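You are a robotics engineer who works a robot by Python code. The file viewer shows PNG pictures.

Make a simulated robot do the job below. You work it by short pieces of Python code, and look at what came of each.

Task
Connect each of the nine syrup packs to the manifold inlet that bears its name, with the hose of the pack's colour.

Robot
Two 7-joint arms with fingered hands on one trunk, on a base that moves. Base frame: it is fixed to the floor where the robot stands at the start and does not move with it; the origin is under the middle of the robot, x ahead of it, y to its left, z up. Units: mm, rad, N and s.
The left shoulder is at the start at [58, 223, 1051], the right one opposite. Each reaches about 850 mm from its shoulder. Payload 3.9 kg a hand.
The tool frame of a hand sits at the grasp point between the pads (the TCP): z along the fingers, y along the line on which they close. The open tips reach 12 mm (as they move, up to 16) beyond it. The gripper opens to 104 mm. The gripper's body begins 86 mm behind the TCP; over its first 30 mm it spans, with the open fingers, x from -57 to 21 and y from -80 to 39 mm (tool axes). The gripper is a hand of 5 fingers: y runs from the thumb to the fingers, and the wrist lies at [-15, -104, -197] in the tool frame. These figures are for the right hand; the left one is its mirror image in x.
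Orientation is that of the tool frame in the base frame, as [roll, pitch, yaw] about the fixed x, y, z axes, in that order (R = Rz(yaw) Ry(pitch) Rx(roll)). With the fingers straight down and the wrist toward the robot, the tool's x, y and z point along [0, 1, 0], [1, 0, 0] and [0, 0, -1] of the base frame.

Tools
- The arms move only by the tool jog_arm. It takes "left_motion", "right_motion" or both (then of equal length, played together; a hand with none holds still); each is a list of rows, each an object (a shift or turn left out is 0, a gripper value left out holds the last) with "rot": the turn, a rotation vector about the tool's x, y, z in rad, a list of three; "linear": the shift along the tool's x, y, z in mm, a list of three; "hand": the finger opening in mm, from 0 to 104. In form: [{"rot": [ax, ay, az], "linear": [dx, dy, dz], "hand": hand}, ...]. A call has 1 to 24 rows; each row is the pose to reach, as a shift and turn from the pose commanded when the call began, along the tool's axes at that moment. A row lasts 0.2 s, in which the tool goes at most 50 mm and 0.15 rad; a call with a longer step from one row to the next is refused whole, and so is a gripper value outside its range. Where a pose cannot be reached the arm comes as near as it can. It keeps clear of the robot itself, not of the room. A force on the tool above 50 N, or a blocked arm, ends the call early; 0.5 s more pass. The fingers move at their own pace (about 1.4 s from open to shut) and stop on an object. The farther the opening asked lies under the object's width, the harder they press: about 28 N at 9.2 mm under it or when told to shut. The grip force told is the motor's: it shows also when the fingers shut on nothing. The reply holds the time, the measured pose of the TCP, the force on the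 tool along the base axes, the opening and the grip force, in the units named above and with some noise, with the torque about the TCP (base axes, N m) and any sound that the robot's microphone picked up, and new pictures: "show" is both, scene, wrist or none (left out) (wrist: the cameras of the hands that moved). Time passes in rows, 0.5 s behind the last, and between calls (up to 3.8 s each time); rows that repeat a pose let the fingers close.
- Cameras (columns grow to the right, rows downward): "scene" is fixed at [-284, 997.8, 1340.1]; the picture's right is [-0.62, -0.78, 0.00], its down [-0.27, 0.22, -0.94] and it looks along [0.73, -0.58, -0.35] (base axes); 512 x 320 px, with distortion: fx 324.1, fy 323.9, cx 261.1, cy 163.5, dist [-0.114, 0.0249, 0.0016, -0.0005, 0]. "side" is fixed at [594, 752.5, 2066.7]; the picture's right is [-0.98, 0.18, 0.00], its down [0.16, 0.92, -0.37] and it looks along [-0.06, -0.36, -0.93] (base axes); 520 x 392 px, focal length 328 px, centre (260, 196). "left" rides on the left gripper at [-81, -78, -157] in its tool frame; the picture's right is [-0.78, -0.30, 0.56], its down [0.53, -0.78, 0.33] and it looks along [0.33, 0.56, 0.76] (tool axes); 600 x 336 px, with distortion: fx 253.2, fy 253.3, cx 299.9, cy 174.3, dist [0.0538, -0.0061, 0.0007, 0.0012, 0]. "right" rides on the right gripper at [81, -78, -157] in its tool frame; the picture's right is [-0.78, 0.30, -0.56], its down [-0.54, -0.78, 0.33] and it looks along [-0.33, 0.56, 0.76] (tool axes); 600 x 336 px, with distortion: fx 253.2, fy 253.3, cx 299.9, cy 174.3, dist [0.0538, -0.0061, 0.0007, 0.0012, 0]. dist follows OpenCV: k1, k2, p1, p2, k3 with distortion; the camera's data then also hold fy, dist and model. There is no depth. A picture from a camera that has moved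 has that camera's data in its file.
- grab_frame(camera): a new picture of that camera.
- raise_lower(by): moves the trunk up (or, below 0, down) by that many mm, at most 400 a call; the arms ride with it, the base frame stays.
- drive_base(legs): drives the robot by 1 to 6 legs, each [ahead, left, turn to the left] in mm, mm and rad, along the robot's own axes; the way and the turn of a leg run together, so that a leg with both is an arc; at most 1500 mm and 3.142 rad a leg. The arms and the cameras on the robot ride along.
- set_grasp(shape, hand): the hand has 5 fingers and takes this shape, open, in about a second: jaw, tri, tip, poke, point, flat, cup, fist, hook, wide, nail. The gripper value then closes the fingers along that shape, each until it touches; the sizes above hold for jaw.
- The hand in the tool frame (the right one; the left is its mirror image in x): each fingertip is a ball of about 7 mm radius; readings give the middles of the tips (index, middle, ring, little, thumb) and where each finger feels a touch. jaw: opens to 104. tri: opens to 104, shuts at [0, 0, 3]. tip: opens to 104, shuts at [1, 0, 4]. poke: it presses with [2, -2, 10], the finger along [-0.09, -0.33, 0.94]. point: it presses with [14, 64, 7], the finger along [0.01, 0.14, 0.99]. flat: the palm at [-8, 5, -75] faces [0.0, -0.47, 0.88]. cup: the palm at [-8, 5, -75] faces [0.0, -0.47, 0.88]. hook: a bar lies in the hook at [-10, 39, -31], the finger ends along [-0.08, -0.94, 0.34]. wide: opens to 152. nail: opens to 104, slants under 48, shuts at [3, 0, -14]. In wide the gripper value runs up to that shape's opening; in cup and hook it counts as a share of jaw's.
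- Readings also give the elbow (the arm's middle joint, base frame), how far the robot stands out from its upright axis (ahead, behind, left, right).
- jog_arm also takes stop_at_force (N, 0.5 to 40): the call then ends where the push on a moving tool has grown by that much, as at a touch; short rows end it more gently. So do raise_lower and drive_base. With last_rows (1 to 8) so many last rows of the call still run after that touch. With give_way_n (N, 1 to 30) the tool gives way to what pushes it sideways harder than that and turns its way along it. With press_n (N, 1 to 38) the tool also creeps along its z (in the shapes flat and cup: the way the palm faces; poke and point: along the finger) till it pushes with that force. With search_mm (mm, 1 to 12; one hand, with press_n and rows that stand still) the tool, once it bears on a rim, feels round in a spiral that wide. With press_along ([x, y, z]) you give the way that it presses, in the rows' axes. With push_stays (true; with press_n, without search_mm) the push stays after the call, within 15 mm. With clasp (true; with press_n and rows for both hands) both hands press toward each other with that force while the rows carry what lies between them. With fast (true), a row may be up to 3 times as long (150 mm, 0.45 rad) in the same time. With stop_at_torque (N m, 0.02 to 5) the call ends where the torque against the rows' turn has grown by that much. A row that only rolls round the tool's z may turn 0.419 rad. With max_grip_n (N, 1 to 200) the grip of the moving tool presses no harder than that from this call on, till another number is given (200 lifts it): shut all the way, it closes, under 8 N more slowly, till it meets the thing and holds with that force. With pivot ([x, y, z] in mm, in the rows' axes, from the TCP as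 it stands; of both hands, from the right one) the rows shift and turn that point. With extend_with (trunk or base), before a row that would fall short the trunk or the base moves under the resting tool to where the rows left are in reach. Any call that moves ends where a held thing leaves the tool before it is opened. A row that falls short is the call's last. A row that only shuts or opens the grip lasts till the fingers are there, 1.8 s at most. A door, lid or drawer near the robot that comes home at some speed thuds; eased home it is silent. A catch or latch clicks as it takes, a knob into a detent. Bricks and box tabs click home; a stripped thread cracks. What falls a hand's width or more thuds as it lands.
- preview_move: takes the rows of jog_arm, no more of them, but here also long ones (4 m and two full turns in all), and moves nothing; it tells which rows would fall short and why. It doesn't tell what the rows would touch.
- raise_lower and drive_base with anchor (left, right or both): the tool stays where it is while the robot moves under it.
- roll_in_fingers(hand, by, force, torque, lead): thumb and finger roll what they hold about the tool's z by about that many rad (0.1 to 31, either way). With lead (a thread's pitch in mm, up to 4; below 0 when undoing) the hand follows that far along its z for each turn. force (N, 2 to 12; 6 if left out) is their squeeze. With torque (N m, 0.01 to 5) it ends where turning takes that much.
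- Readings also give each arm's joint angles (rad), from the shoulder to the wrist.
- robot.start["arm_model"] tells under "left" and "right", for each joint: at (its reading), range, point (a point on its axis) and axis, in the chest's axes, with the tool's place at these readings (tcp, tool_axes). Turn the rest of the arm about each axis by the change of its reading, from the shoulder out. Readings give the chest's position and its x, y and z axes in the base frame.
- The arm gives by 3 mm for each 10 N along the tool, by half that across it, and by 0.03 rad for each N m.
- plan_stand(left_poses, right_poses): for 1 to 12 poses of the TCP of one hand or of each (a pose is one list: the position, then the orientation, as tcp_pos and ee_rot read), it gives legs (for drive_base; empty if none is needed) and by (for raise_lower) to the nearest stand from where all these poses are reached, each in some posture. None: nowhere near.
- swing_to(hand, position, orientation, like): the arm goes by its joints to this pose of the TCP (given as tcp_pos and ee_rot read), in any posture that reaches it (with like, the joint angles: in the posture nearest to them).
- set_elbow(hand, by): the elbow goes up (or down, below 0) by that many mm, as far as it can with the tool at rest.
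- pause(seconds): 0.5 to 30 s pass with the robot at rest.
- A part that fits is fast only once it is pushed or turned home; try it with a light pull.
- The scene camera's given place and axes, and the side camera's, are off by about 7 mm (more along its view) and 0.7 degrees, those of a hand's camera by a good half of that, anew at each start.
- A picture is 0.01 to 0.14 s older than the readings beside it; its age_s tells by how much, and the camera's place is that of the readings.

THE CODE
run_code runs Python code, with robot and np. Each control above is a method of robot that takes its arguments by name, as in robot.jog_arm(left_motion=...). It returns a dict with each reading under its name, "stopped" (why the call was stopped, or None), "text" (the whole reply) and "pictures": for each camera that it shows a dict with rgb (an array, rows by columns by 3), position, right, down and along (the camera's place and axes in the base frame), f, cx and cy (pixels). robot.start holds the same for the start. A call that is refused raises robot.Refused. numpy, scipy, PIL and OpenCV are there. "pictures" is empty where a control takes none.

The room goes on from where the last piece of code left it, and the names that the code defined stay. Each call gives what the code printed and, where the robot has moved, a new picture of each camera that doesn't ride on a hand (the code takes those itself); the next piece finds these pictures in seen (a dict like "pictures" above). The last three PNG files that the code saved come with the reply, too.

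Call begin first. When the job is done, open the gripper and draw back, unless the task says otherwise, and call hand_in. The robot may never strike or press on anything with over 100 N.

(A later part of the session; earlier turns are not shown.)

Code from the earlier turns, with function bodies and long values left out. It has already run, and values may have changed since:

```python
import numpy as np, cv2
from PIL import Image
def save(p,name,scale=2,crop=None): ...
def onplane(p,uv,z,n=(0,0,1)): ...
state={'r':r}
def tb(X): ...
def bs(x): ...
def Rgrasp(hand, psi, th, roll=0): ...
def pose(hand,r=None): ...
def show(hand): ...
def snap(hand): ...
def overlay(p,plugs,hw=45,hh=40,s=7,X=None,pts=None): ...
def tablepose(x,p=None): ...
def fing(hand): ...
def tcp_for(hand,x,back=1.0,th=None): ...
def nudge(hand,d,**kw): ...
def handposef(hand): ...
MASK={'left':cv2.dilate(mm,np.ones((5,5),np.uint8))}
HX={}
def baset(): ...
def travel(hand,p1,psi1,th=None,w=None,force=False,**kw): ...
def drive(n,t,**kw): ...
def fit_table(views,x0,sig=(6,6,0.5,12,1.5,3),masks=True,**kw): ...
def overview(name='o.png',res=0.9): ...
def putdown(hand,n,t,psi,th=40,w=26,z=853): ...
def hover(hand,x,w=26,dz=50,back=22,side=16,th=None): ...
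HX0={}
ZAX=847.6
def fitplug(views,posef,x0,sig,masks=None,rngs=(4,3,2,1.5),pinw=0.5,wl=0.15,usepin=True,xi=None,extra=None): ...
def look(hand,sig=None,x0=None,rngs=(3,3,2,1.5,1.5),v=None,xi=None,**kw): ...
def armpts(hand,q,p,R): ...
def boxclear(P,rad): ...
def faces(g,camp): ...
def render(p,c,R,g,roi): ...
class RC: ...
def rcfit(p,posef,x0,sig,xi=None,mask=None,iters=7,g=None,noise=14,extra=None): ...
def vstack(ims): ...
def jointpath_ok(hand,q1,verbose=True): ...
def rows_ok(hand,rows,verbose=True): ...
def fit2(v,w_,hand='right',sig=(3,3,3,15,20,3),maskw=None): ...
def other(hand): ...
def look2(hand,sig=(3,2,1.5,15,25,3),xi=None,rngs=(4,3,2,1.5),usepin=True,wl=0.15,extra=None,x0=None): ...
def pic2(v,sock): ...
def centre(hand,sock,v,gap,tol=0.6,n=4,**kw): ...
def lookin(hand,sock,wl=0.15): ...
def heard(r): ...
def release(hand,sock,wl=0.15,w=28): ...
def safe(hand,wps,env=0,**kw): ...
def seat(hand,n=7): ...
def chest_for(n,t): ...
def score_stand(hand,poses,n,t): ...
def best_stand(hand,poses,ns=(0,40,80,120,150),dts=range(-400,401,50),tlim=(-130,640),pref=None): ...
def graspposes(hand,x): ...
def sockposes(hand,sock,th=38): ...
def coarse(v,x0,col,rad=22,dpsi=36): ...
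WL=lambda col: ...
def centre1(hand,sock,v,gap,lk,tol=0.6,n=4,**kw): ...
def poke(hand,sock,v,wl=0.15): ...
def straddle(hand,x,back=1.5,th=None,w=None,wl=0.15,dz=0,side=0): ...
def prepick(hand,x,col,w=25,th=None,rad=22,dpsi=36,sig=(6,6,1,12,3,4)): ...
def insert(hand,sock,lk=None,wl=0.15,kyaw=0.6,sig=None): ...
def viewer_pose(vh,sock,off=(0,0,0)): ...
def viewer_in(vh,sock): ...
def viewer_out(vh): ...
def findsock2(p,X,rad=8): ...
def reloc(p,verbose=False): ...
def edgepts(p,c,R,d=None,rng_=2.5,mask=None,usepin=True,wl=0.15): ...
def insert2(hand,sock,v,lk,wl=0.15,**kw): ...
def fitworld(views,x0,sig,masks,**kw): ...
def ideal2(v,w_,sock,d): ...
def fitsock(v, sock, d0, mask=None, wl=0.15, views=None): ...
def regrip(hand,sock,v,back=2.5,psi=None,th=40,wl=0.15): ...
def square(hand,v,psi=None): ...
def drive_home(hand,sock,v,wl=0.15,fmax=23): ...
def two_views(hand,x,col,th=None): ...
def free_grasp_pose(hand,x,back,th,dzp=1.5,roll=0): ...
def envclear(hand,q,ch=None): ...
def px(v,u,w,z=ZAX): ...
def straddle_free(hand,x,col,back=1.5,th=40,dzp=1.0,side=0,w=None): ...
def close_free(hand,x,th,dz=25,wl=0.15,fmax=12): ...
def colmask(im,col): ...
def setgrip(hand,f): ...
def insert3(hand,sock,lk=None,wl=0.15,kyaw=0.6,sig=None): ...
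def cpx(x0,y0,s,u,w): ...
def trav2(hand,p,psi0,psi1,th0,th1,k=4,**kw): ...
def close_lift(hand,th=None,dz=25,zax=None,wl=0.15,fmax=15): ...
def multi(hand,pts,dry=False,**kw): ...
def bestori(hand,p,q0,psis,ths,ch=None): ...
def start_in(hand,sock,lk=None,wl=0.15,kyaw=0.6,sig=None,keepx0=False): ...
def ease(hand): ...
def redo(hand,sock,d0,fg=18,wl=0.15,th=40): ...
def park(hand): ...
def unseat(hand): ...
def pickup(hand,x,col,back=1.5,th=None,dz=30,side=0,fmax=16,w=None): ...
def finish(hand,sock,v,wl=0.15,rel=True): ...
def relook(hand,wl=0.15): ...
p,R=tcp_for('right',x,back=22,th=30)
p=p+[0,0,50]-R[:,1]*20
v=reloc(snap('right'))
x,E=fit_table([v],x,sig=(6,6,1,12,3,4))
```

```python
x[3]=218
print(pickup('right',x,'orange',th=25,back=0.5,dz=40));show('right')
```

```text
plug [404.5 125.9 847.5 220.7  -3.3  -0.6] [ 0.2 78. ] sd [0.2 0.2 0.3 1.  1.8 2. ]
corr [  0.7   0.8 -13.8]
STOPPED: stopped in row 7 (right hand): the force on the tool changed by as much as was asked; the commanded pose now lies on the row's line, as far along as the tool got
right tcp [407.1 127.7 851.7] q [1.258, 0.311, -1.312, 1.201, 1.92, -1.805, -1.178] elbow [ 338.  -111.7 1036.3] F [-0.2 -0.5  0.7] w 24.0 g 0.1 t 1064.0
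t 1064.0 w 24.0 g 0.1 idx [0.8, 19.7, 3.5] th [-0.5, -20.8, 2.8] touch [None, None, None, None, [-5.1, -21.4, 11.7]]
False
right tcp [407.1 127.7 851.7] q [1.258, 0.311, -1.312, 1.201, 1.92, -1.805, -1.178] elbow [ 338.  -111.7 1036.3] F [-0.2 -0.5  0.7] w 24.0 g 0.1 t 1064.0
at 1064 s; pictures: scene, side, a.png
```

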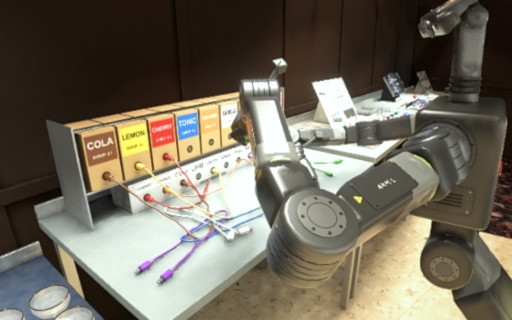

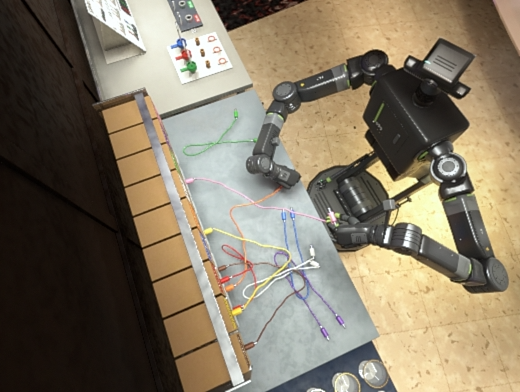

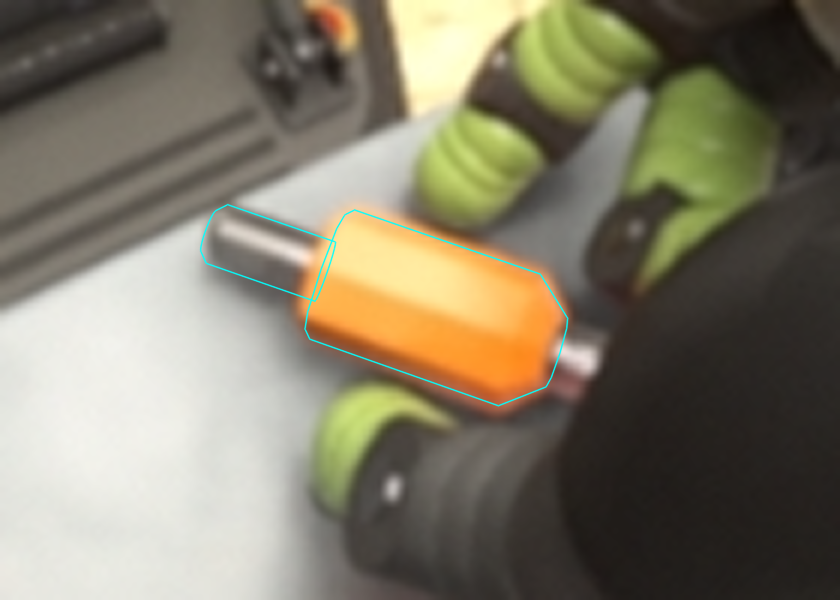

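```python
def pickup(hand,x,col,back=1.5,th=None,dz=30,side=0,fmax=16,w=None):
    x,v,ok=straddle(hand,x,back=back,th=th,wl=WL(col),side=side,w=w)
    if not ok and pose(hand)[0][2]>854: save(overlay(v,[tablepose(x)],70,50,6),'a.png',1);return False
    if seat(hand,4): unseat(hand)
    v0=close_lift(hand,th=th,zax=ZAX,dz=dz,fmax=fmax,wl=WL(col));v1=relook(hand,wl=WL(col))
    save(np.hstack([overlay(z,[z['plug']],60,50,5) for z in (v0,v1)]),'a.png',1)
    return state['r'][hand+'_grasp_force']>4 and state['r'].get(hand+'_touch') is not None
unseat('right')
v0=close_lift('right',th=25,zax=ZAX,dz=45,fmax=14);v1=relook('right')
save(np.hstack([overlay(z,[z['plug']],60,50,5) for z in (v0,v1)]),'a.png',1)
print(multi('right',[(450,70,930,185,28),(520,20,960,140,30),(590,-20,950,90,30),(660,-50,920,45,28),(690,-60,880,30,25)],dry=True))
```

```text
unseat z 853.1 None
t 1068.2 w 10.9 g 14.0 idx [3.4, 10.7, 3.9] th [-0.4, -14.3, 3.1] touch [[2.9, 7.6, 3.8], None, None, None, [1.0, -8.6, 3.5]]
tool z 854.8098319505434 tcp z 853.1
ns 0 inhand [ 2.9 -2.6 -3.5  3.7 14.3  0. ] fit 0.42 84 | tip [381.6 106.6 847.2] yaw -136.0 pitch -0.9
ns 0 inhand [ 2.8 -2.6 -3.4  3.4 14.3  0. ] fit 0.41 81 | tip [381.6 106.8 847.3] yaw -136.3 pitch -0.9
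t 1069.8 w 11.0 g 14.0 idx [3.4, 10.7, 3.9] th [2.4, -14.4, 3.3] touch [[3.9, 7.4, 4.8], None, None, None, [2.7, -10.3, 2.4]]
ns 0 inhand [ 4.7 -1.7 -3.5  0.7 11.1  0.1] fit 0.18 83 | tip [378.8 105.7 890.4] yaw -138.8 pitch -4.0
check: err 0.000 margin 0.20 minJ4 1.25 clear (123, 'table') qend [1.33, 0.61, -1.36, 1.31, 0.58, -1.32, 2.01]
True
at 1070 s; pictures: scene, side, a.png
```

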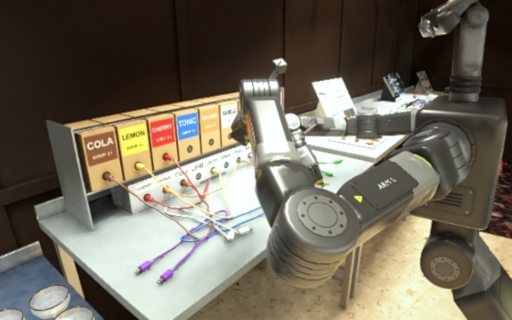

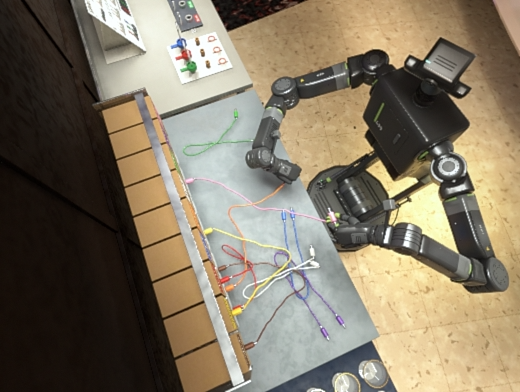

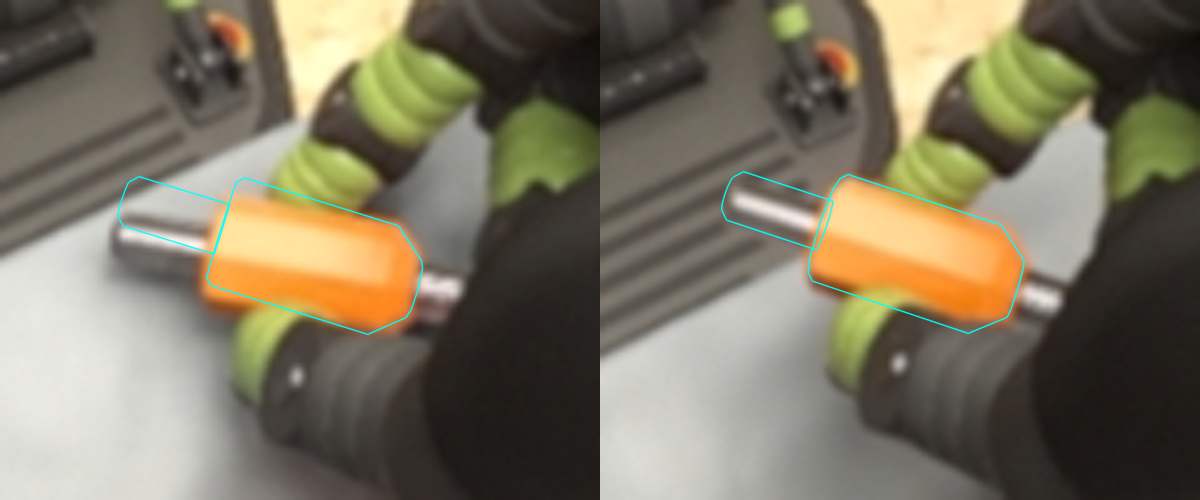

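```python
multi('right',[(450,70,930,185,28),(520,10,960,140,30),(590,-40,950,90,30),(650,-65,920,45,28),(675,-70,885,25,27)],step=12,rstep=0.09,hold=1);fing('right')
v=look('right');save(v,'a.png',2);overview('b.png')
```

```text
check: err 0.000 margin 0.20 minJ4 1.25 clear (125, 'table') qend [1.31, 0.65, -1.35, 1.4, 0.55, -1.4, 2.12]
t 1079.0 w 10.8 g 13.9 idx [3.4, 10.7, 3.9] th [4.7, -14.3, 3.4] touch [[4.4, 6.6, 4.2], None, None, None, [4.3, -9.5, 2.8]]
ns 1 inhand [ 5.2 -3.  -3.4  3.4 12.7 -0.1] fit 0.36 72 | tip [707.2 -57.8 878.2] yaw 28.1 pitch -0.4
at 1079 s; pictures: scene, side, a.png, b.png
```

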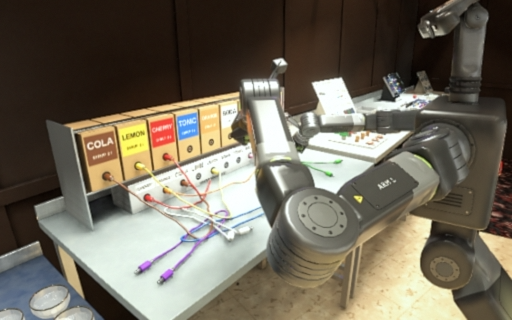

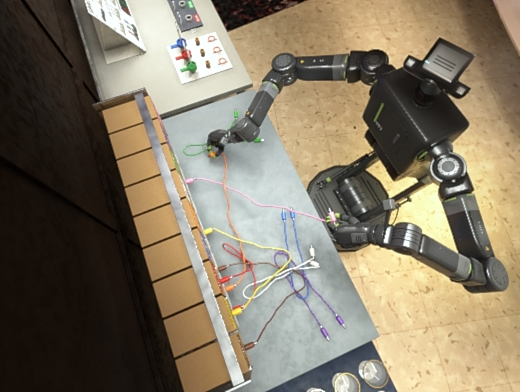

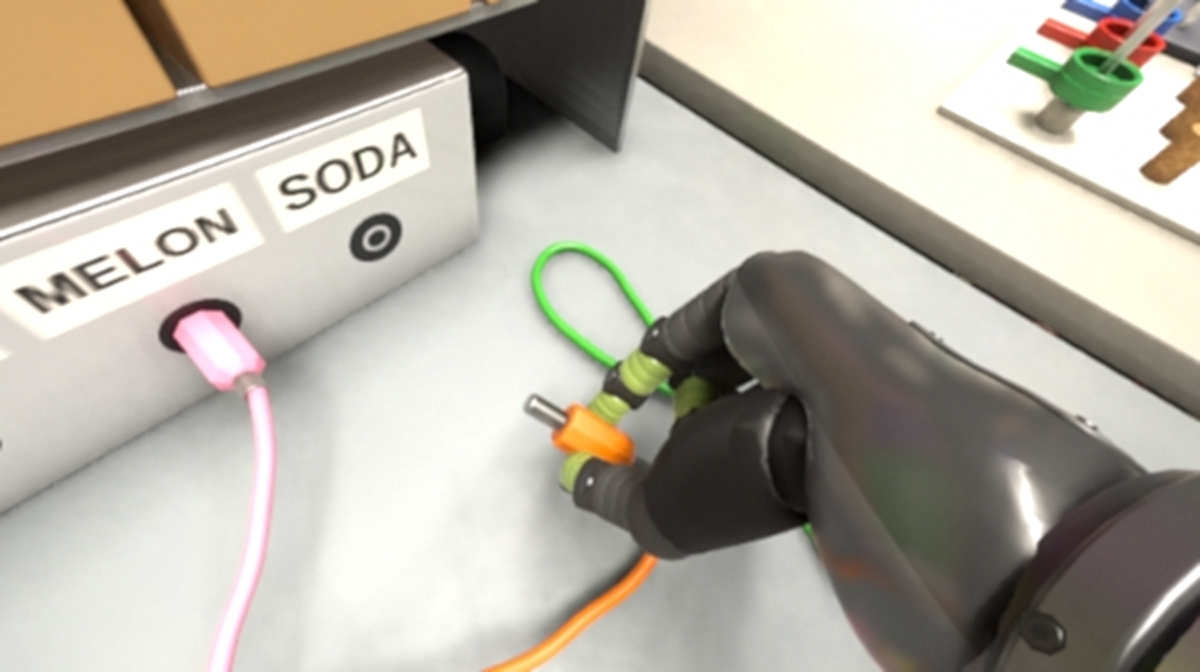

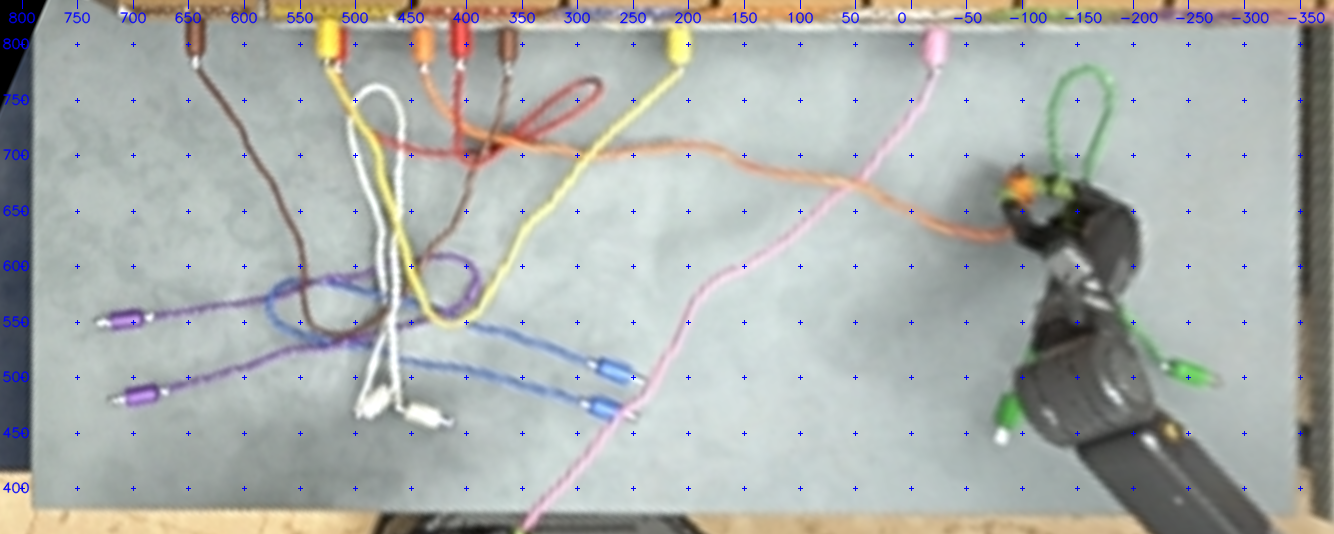

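```python
v=putdown('right',672,-66,18,th=27,z=853.3);nudge('right',[-10,0,40],hold=1);save(snap('right'),'a.png',2)
park('right')
print([l for l in state['r']['text'].split('\n') if 'out' in l or 'ahead' in l])
for n in (40,80,120):
    print(n,[round(float(score_stand('left',sockposes('left','pMELON',th),n,t)),2) for th in (38,44) for t in (-200,-260,-320,-380,-440)])
```

```text
right tcp [670.9 -66.9 851.8] q [1.264, 0.585, -1.354, 1.34, 0.494, -1.456, 2.244] elbow [ 306.2 -190.1 1048.3] F [-0.1 -0.2  0.8] w 10.6 g 13.7 t 1082.6
t 1082.6 w 10.6 g 13.7 idx [3.4, 10.7, 3.9] th [0.9, -14.5, 2.4] touch [[3.9, 7.3, 3.6], None, None, None, [2.2, -8.3, 3.2]]
t 1084.5 w 27.5 g 0.1 idx [0.3, 21.3, 3.6] th [0.3, -22.2, 3.7] touch None
["right joints allow a turn about the tool's z of: [2.618, -2.793]", 'stands out: [468.0, 387.0, 613.0, 616.0]']
40 [-1.0, -1.0, -1.0, 0.1, 0.21, -1.0, -1.0, 0.06, 0.23, 0.31]
80 [-1.0, 0.09, 0.22, 0.24, 0.29, -1.0, 0.13, 0.23, 0.26, 0.31]
120 [0.03, 0.19, 0.18, 0.13, 0.17, 0.09, 0.16, 0.17, 0.14, 0.2]
at 1093 s; pictures: scene, side, a.png
```

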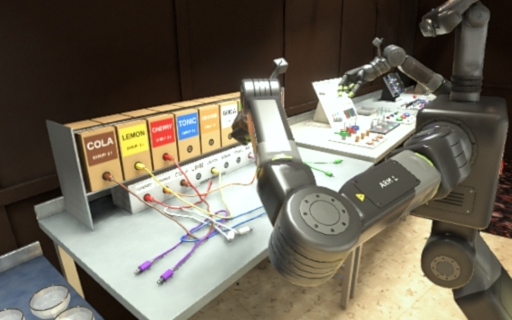

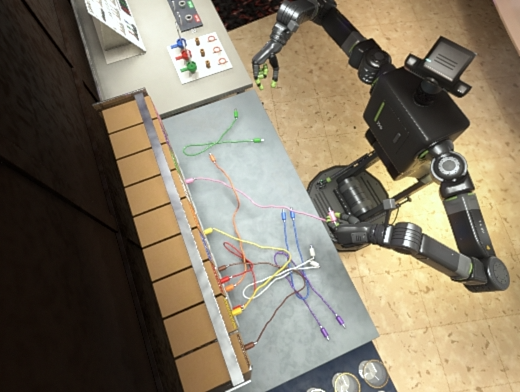

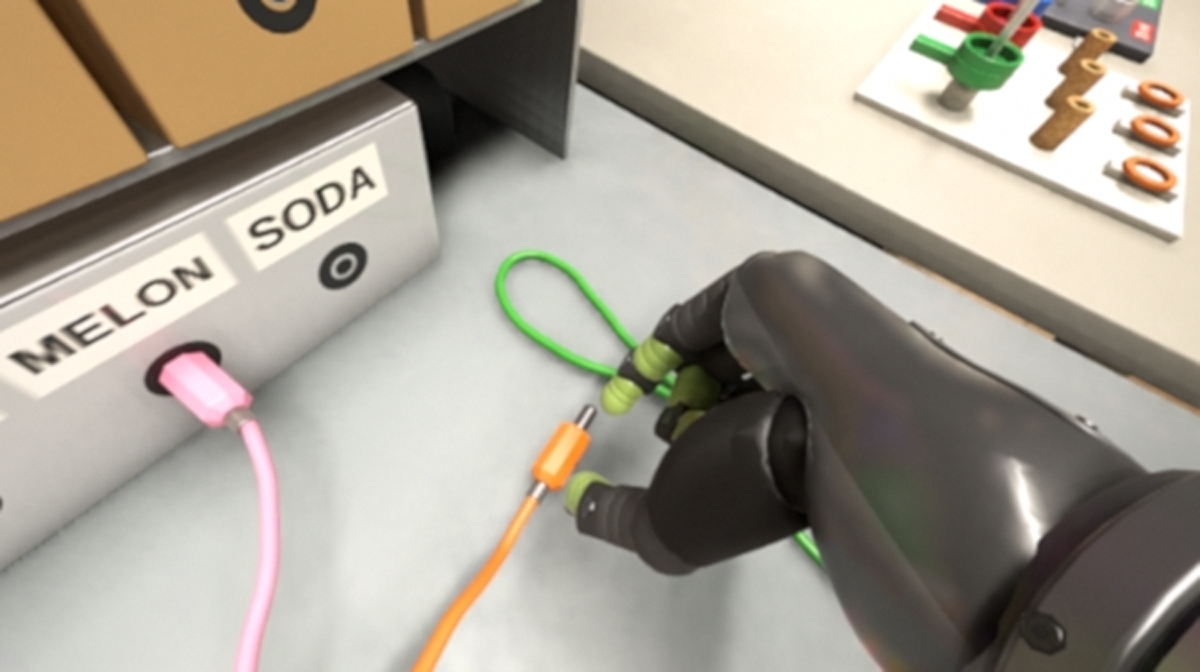

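```python
ps=seen['scene'];pd=seen['side']
try:
    print('leg',tb(onplane(ps,(344,305),0)))
    for z in (150,250,300): print(z,[tb(onplane(pd,uv,z)).round() for uv in ((308,197),(318,175),(335,164),(325,240),(350,251))])
except Exception as e: print(e)
print(baset());save(pd,'a.png',4,crop=None) if False else None
Image.fromarray(cv2.resize(np.array(pd['rgb'])[130:280,270:420],None,fx=5,fy=5,interpolation=cv2.INTER_CUBIC)).save('a.png') if 'Image' in globals() else None
```

```text
leg [ 429.  -308.6    0. ]
150 [array([176.,  28., 150.]), array([ 50., -83., 150.]), array([ -88., -111.,  150.]), array([205., 316., 150.]), array([ 99., 433., 150.])]
250 [array([206.,  58., 250.]), array([ 86., -48., 250.]), array([-45., -74., 250.]), array([233., 331., 250.]), array([133., 442., 250.])]
300 [array([221.,  73., 300.]), array([104., -30., 300.]), array([-23., -55., 300.]), array([247., 338., 300.]), array([150., 446., 300.])]
[  4.4 185.3   0. ]
at 1093 s; pictures: a.png
```

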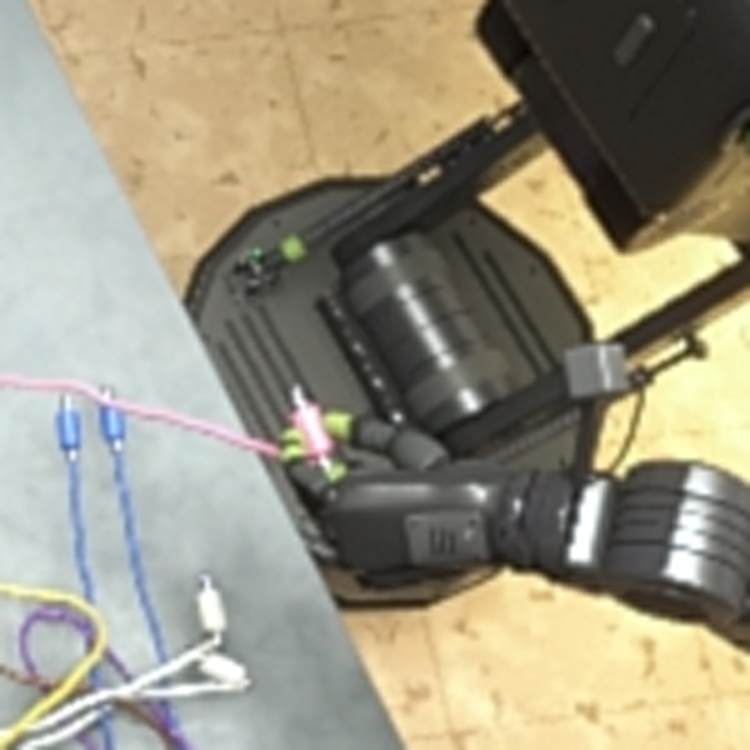

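```python
drive(20,-100,stop_at_force=6);fing('left');overview('b.png')
drive(76,-375,stop_at_force=6);fing('left');show('left')
travel('left',bs([600,-170,1060]),-45,th=42,step=15,hold=1);fing('left')
v=relook('left');save(v,'a.png',2);overview('c.png')
```

```text
base [ 23.3 -99.2   0. ] 0.99
t 1099.4 w 9.9 g 15.8 idx [-1.4, 12.1, 4.5] th [0.3, -12.7, 3.1] touch [[-1.3, 8.5, 4.6], None, None, None, [-0.3, -8.0, 2.9]]
base [  73.1 -365.     0. ] 1.56
t 1105.4 w 11.1 g 15.8 idx [-1.4, 12.1, 4.5] th [-0.8, -13.9, 3.1] touch [[-1.7, 7.5, 3.9], None, None, None, [-1.1, -8.6, 2.0]]
left tcp [ 493.3 -145.2 1120. ] q [1.133, 1.34, -0.649, 2.128, 1.719, -1.026, 1.023] elbow [ 168.4  176.7 1122.7] F [-0.3 -0.3 -0.6] w 11.1 g 15.8 t 1105.4
t 1107.8 w 11.1 g 16.3 idx [-1.4, 12.1, 4.5] th [-2.0, -13.6, 3.0] touch [[-1.8, 8.7, 3.8], None, None, None, [-2.1, -8.7, 4.0]]
ns 3 inhand [ 3.8 -0.6 -0.9  1.   3.2  0. ] fit 0.11 95 | tip [ 625.8 -194.7 1059.2] yaw -43.9 pitch 5.2
at 1108 s; pictures: scene, side, b.png, a.png, c.png
```

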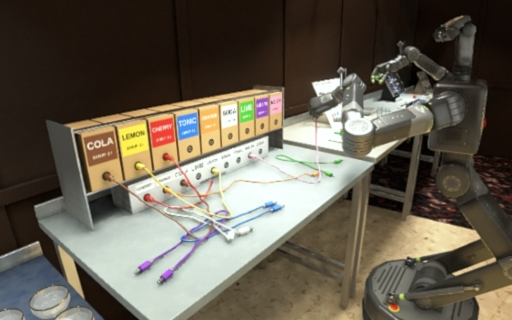

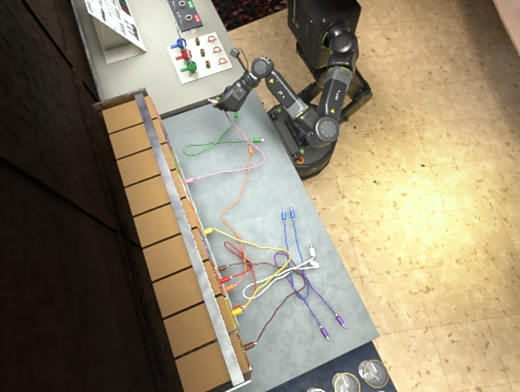

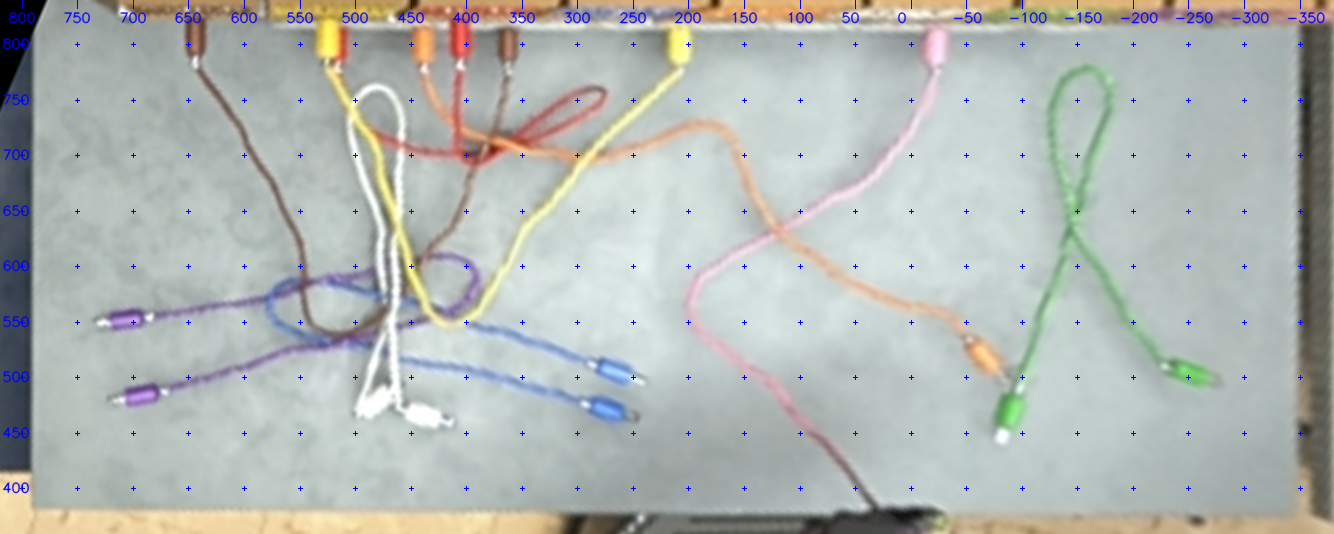

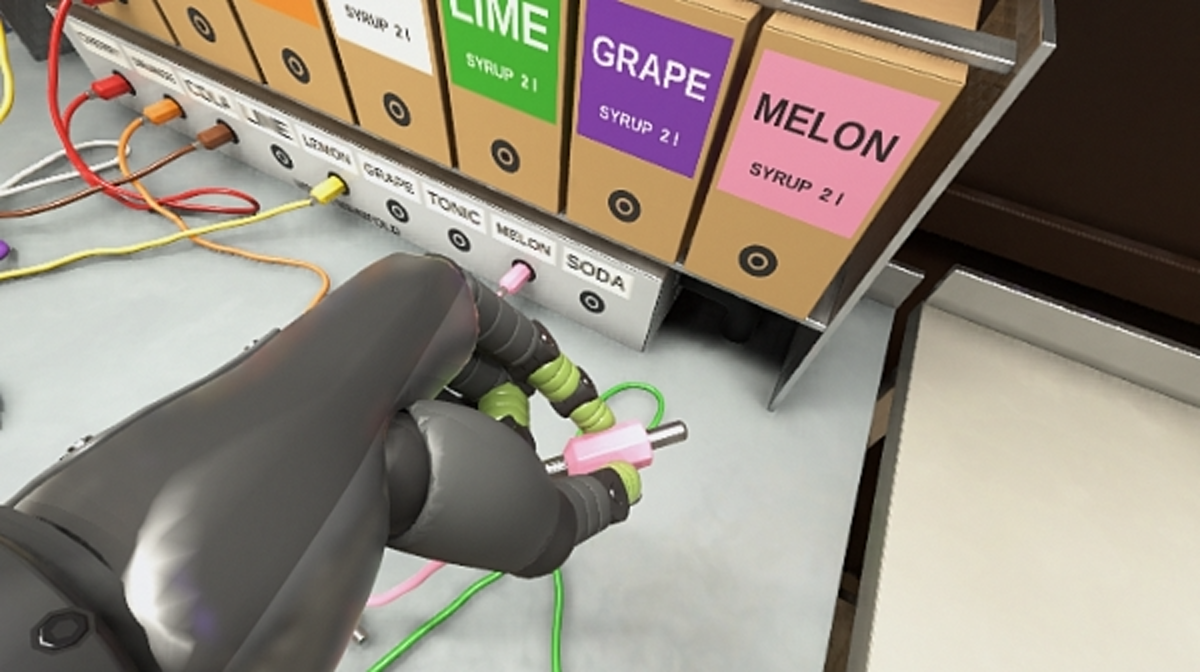

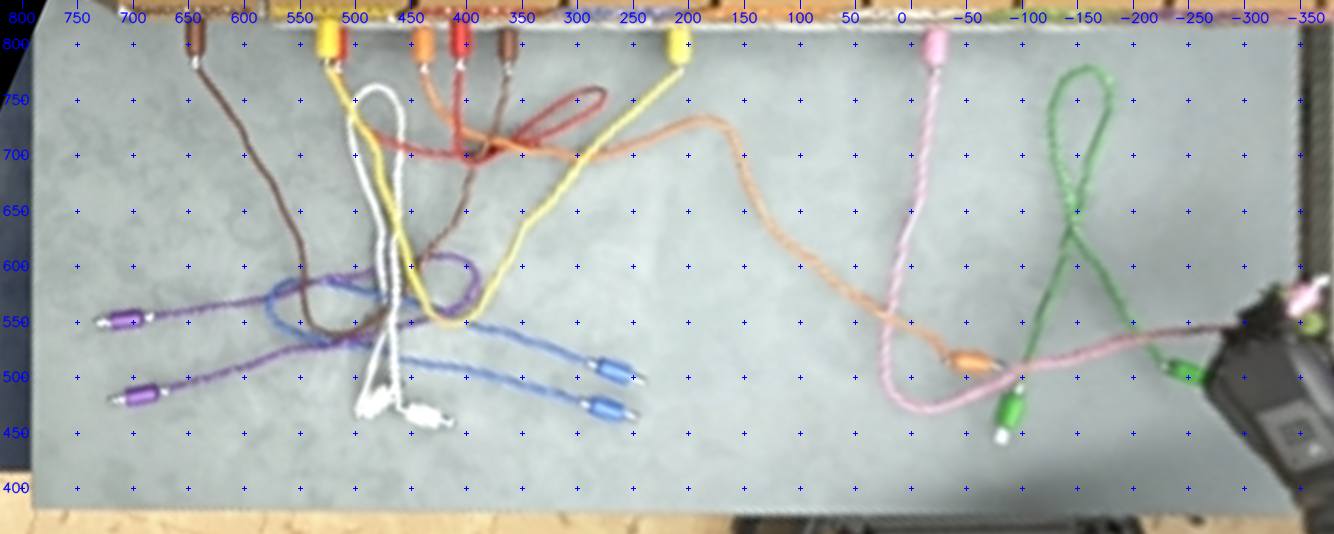

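```python
multi('left',[(560,-240,960,-45,42),(560,-280,885,-45,42)],step=12,hold=1);overview('a.png')
multi('left',[(650,-290,880,-30,42),(735,-285,880,-10,42)],step=7,hold=2);fing('left');overview('b.png')
```

```text
check: err 0.000 margin 0.23 minJ4 2.16 clear (82, 'table') qend [0.93, 0.63, -1.25, 2.16, 0.11, -1.57, 2.31]
check: err 0.000 margin 0.33 minJ4 1.21 clear (17, 'bottles') qend [1.12, 0.09, -1.17, 1.21, 0.03, -1.67, 2.49]
t 1118.2 w 10.6 g 16.0 idx [-1.4, 12.1, 4.5] th [-1.3, -14.3, 2.7] touch [[-2.0, 7.5, 4.2], None, None, None, [-0.5, -8.8, 3.1]]
at 1118 s; pictures: scene, side, a.png, b.png
```

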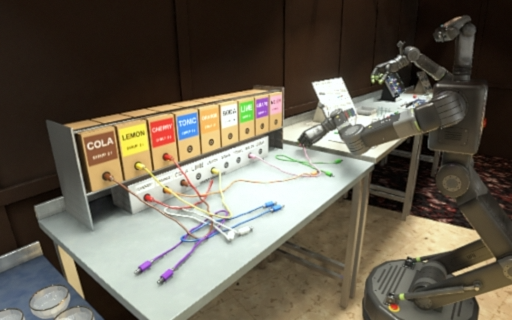

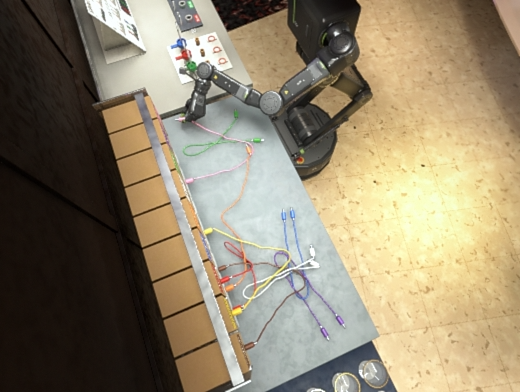

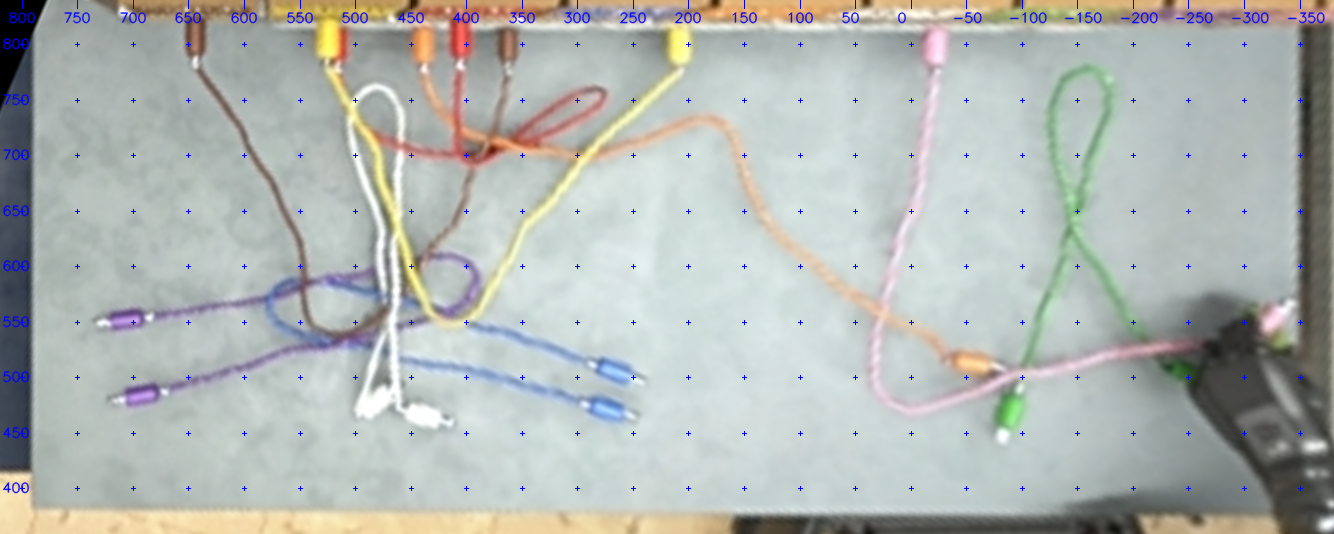

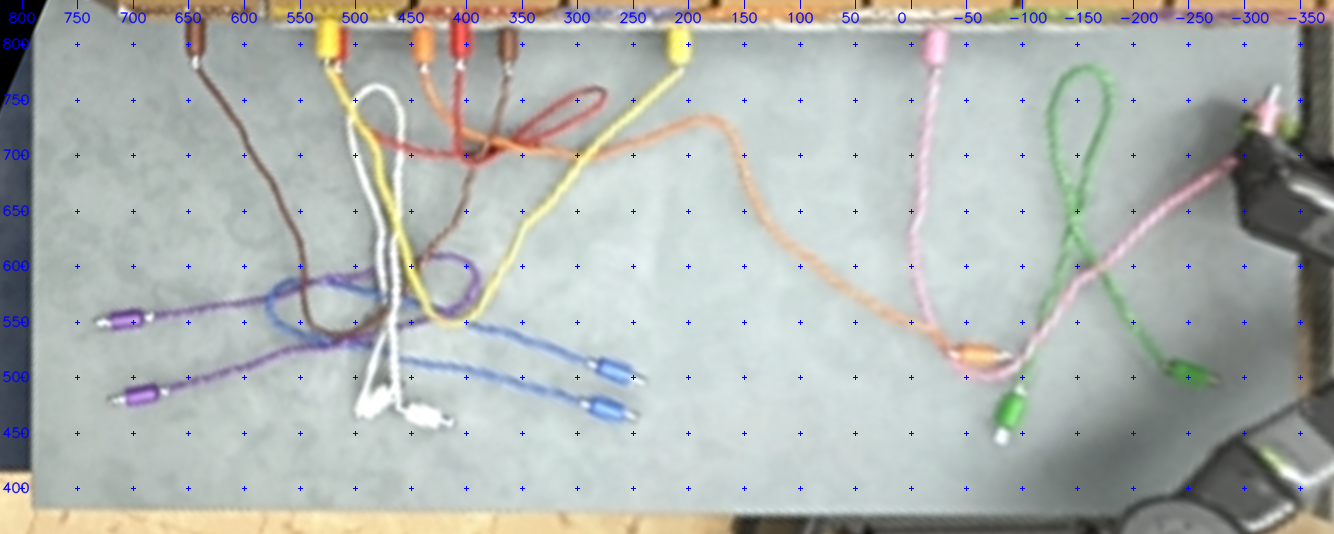

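```python
multi('left',[(715,-240,930,-5,40),(725,-195,998,0,39)],step=10,hold=1)
v=relook('left');print(HX['left'])
v,ok=start_in('left','pMELON');print(ok)
```

```text
check: err 0.000 margin 0.05 minJ4 1.30 clear (39, 'bottles') qend [1.28, 0.24, -1.03, 1.36, 0.15, -1.95, 2.37]
ns 5 inhand [ 3.3 -0.7 -0.9 -1.3  3.5  0. ] fit 0.12 96 | tip [ 759.2 -196.   993.9] yaw -1.6 pitch 2.6
[ 3.3 -0.7 -0.9 -1.3  3.5  0. ]
check: err 0.000 margin 0.10 minJ4 0.81 clear (30, 'rack') qend [1.42, 0.06, -1.03, 0.81, 0.17, -1.68, 2.27]
ns 5 inhand [ 3.4 -0.8 -0.8 -2.   5.4  0. ] fit 0.26 80 | tip [ 804.1 -188.9  993.9] yaw -1.1 pitch 2.1
  err [13.2 -1.1  0.2]
ns 5 inhand [ 3.4 -0.8 -0.8 -1.8  4.9  0.1] fit 0.22 77 | tip [ 812.9 -189.9  994.4] yaw -0.9 pitch 1.6
  err [ 4.4 -0.2 -0.3]
left tcp [ 787.  -190.2  998.5] q [1.389, 0.089, -1.014, 0.93, 0.15, -1.752, 2.278] elbow [ 417.9 -121.6 1080.8] F [-0.1  0.3  0.1] w 10.5 g 16.0 t 1126.9
ns 3 inhand [ 3.2 -0.8 -0.8 -2.2  4.9  0.1] fit 0.14 55 | tip [ 820.6 -191.2  996. ] yaw -1.3 pitch 1.6
tip err [-3.3  1.2 -1.9] centre err [25.9  0.5 -1.1]
True
at 1127 s; pictures: scene, side, a.png
```

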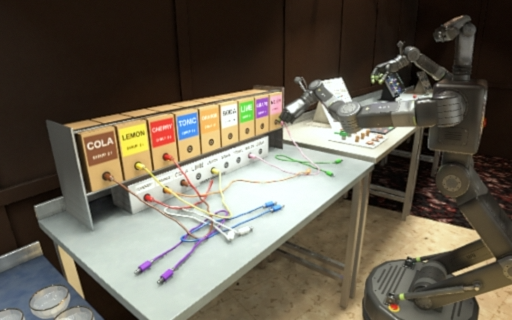

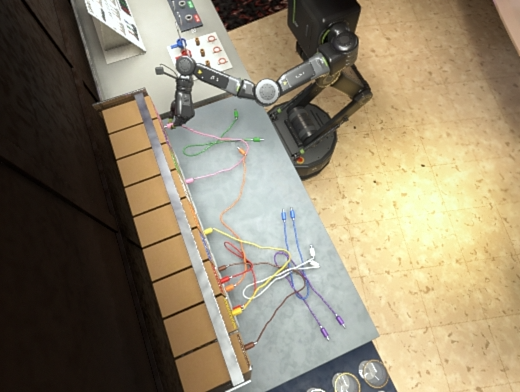

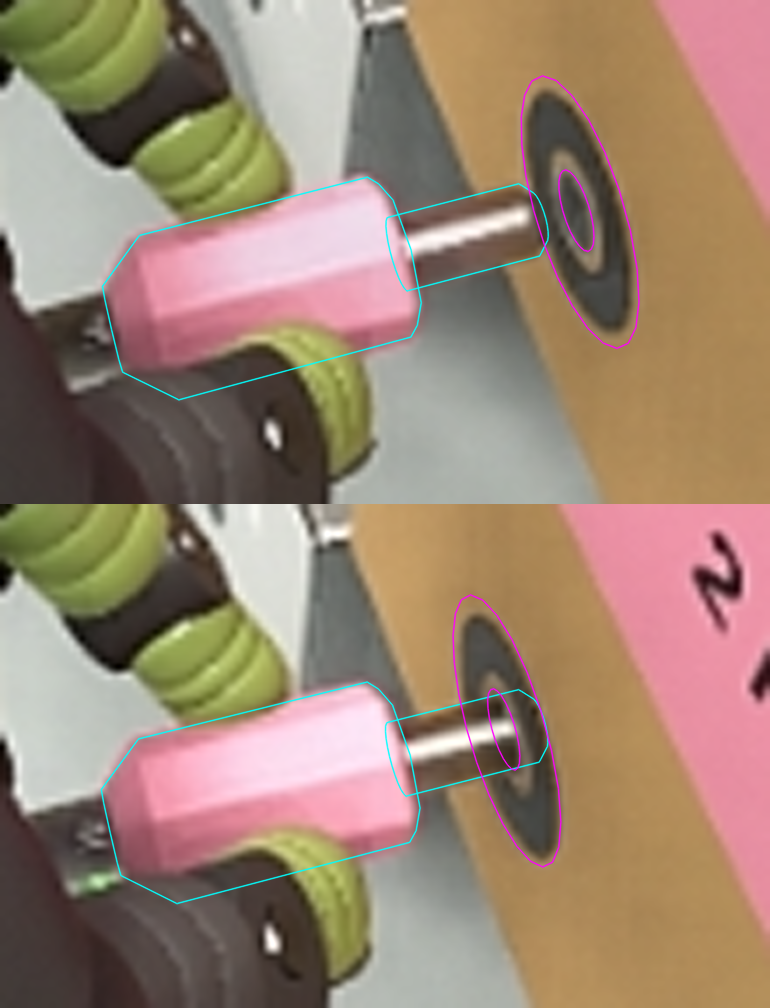

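```python
v,snapd,done=finish('left','pMELON',v)
if done: park('left');overview('b.png')
```

```text
in: inhand [ 3.1 -0.6 -0.8 -1.9  5.2  0.4] fit 0.29 55 centre err [24.  -0.6  0.8] yaw -1.0 pitch 1.9 F [-2.9  0.8 -0.1] g 15.8
     tips x -1.4 -1.4
  in: inhand [ 2.6 -0.4 -0.9 -1.4  3.9 -0. ] fit 0.24 55 centre err [21.7 -0.2  0.2] yaw -0.5 pitch 0.6 F [-3.7 -0.1 -0.1] g 16.0
     tips x -0.6 -1.4
  in: inhand [ 2.7 -0.2 -0.9 -0.2  4.8 -0.4] fit 0.25 56 centre err [21.4  1.1  0.5] yaw 2.4 pitch 1.2 F [-3.5  0.2  0.7] g 15.8
  in: inhand [ 1.9 -0.8 -0.9 -1.7  4.6 -0.1] fit 0.2 56 centre err [20.   0.2  0.2] yaw 0.9 pitch 0.9 F [-4.3 -0.8  1. ] g 16.0
     tips x -0.9 -1.4
  in: inhand [ 1.2 -1.  -1.  -3.7  2.7  0.3] fit 0.22 53 centre err [18.5 -0.6 -0.5] yaw -1.1 pitch -1.0 F [-8.  -1.2 -0.2] g 16.1
     tips x -0.9 0.1
  !! off target 5.3 0.005
  in: inhand [ 0.8 -0.8 -0.9 -0.9  0.4  0. ] fit 0.19 53 centre err [17.4  0.6 -1.1] yaw 2.0 pitch -3.3 F [-11.5  -0.3   0.5] g 15.9
     tips x -0.9 -0.1
  >> heard: snap
  !! off target 4.6 0.003
  in: inhand [ 1.4 -0.7 -1.   1.4 -2.8 -0.3] fit 0.11 53 centre err [13.5  1.2 -1.6] yaw 4.1 pitch -6.5 F [-9.1 -0.4  1.6] g 15.6
     tips x -0.9 -0.1
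snap True
  in: inhand [ 3.9 -1.1 -0.9 -0.3  2.4 -0.5] fit 0.19 56 centre err [13.2  0.7 -0.2] yaw 2.3 pitch -1.1 F [ 6.2 -0.8  0.6] g 15.8
pull test [ 6.2 -0.8  0.6] held
t 1147.2 w 26.4 g 0.0 idx [-0.2, 20.9, 4.1] th [-0.2, -23.2, 2.7] touch None
  !! off target 3.8 0.003
done True
  !! off target 4.2 0.006
  !! off target 5.2 0.001
at 1154 s; pictures: scene, side, a.png, b.png
```

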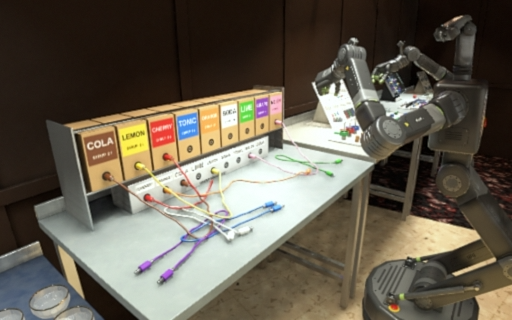

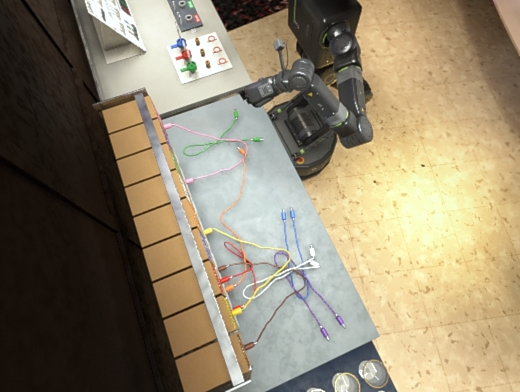

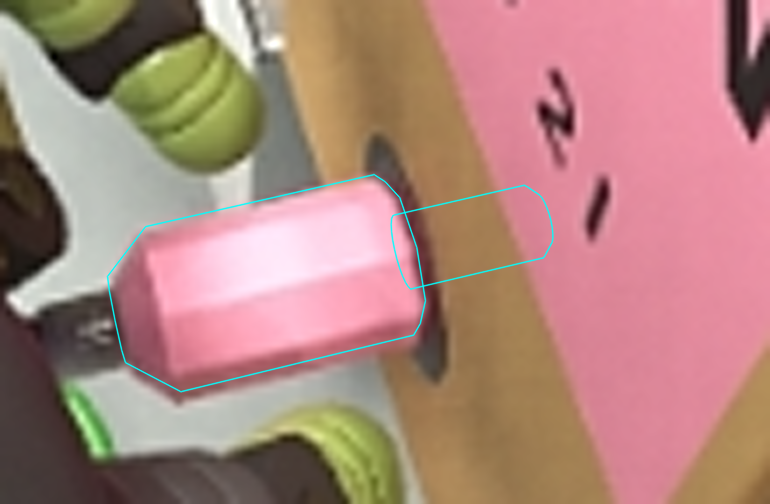

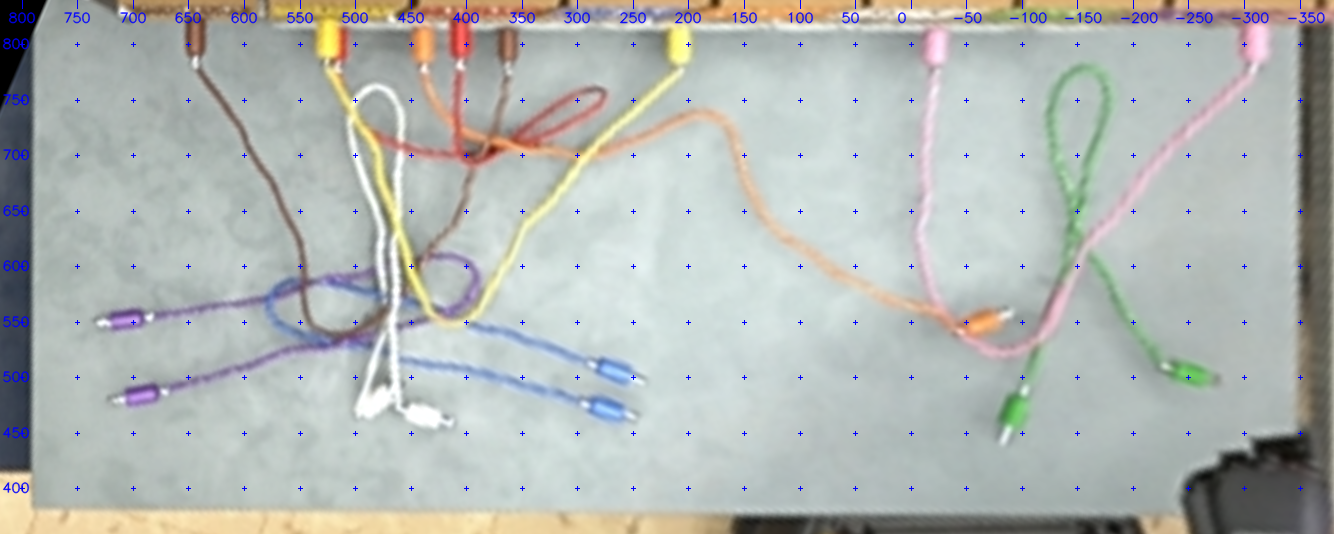

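```python
x=np.array([553,-58,849,-72,-5,0.])
st=best_stand('left',graspposes('left',x)+sockposes('left','pORANGE'));drive(60,st[1]);drive(*st)
v=reloc(hover('left',x,w=25,side=26));x=coarse(v,x,'orange')
x,im=two_views('left',x,'orange');save(im,'a.png',1)
```

```text
[(np.float64(0.37), 80, -113), (np.float64(0.31), 80, -63), (np.float64(0.27), 40, -113), (np.float64(0.26), 40, -63), (np.float64(0.24), 120, -113)]
base [  59.6 -117.9    0. ] 1.96
base [  84.8 -112.4    0. ] -0.1
  !! off target 4.5 0.008
left tcp [519.  -44.7 902. ] q [0.646, 0.73, -0.876, 2.307, 0.346, -1.292, 1.742] elbow [263.9 317.  945.5] F [-0.8  0.7  0.5] w 23.9 g 0.0 t 1161.4
coarse [  0.9 555.  -55.  -64. ]
left tcp [519.3 -45.1 904.2] q [0.632, 0.649, -0.894, 2.328, 0.215, -1.449, 1.834] elbow [268.6 297.7 927.4] F [-0.7  0.2  0.8] w 23.9 g 0.0 t 1162.4
plug [554.9 -54.1 848.8 -69.2  -0.6  -2. ] [  0.1 197. ] sd [0.2 0.2 0.5 0.6 1.4 3.3]
at 1164 s; pictures: scene, side, a.png
```

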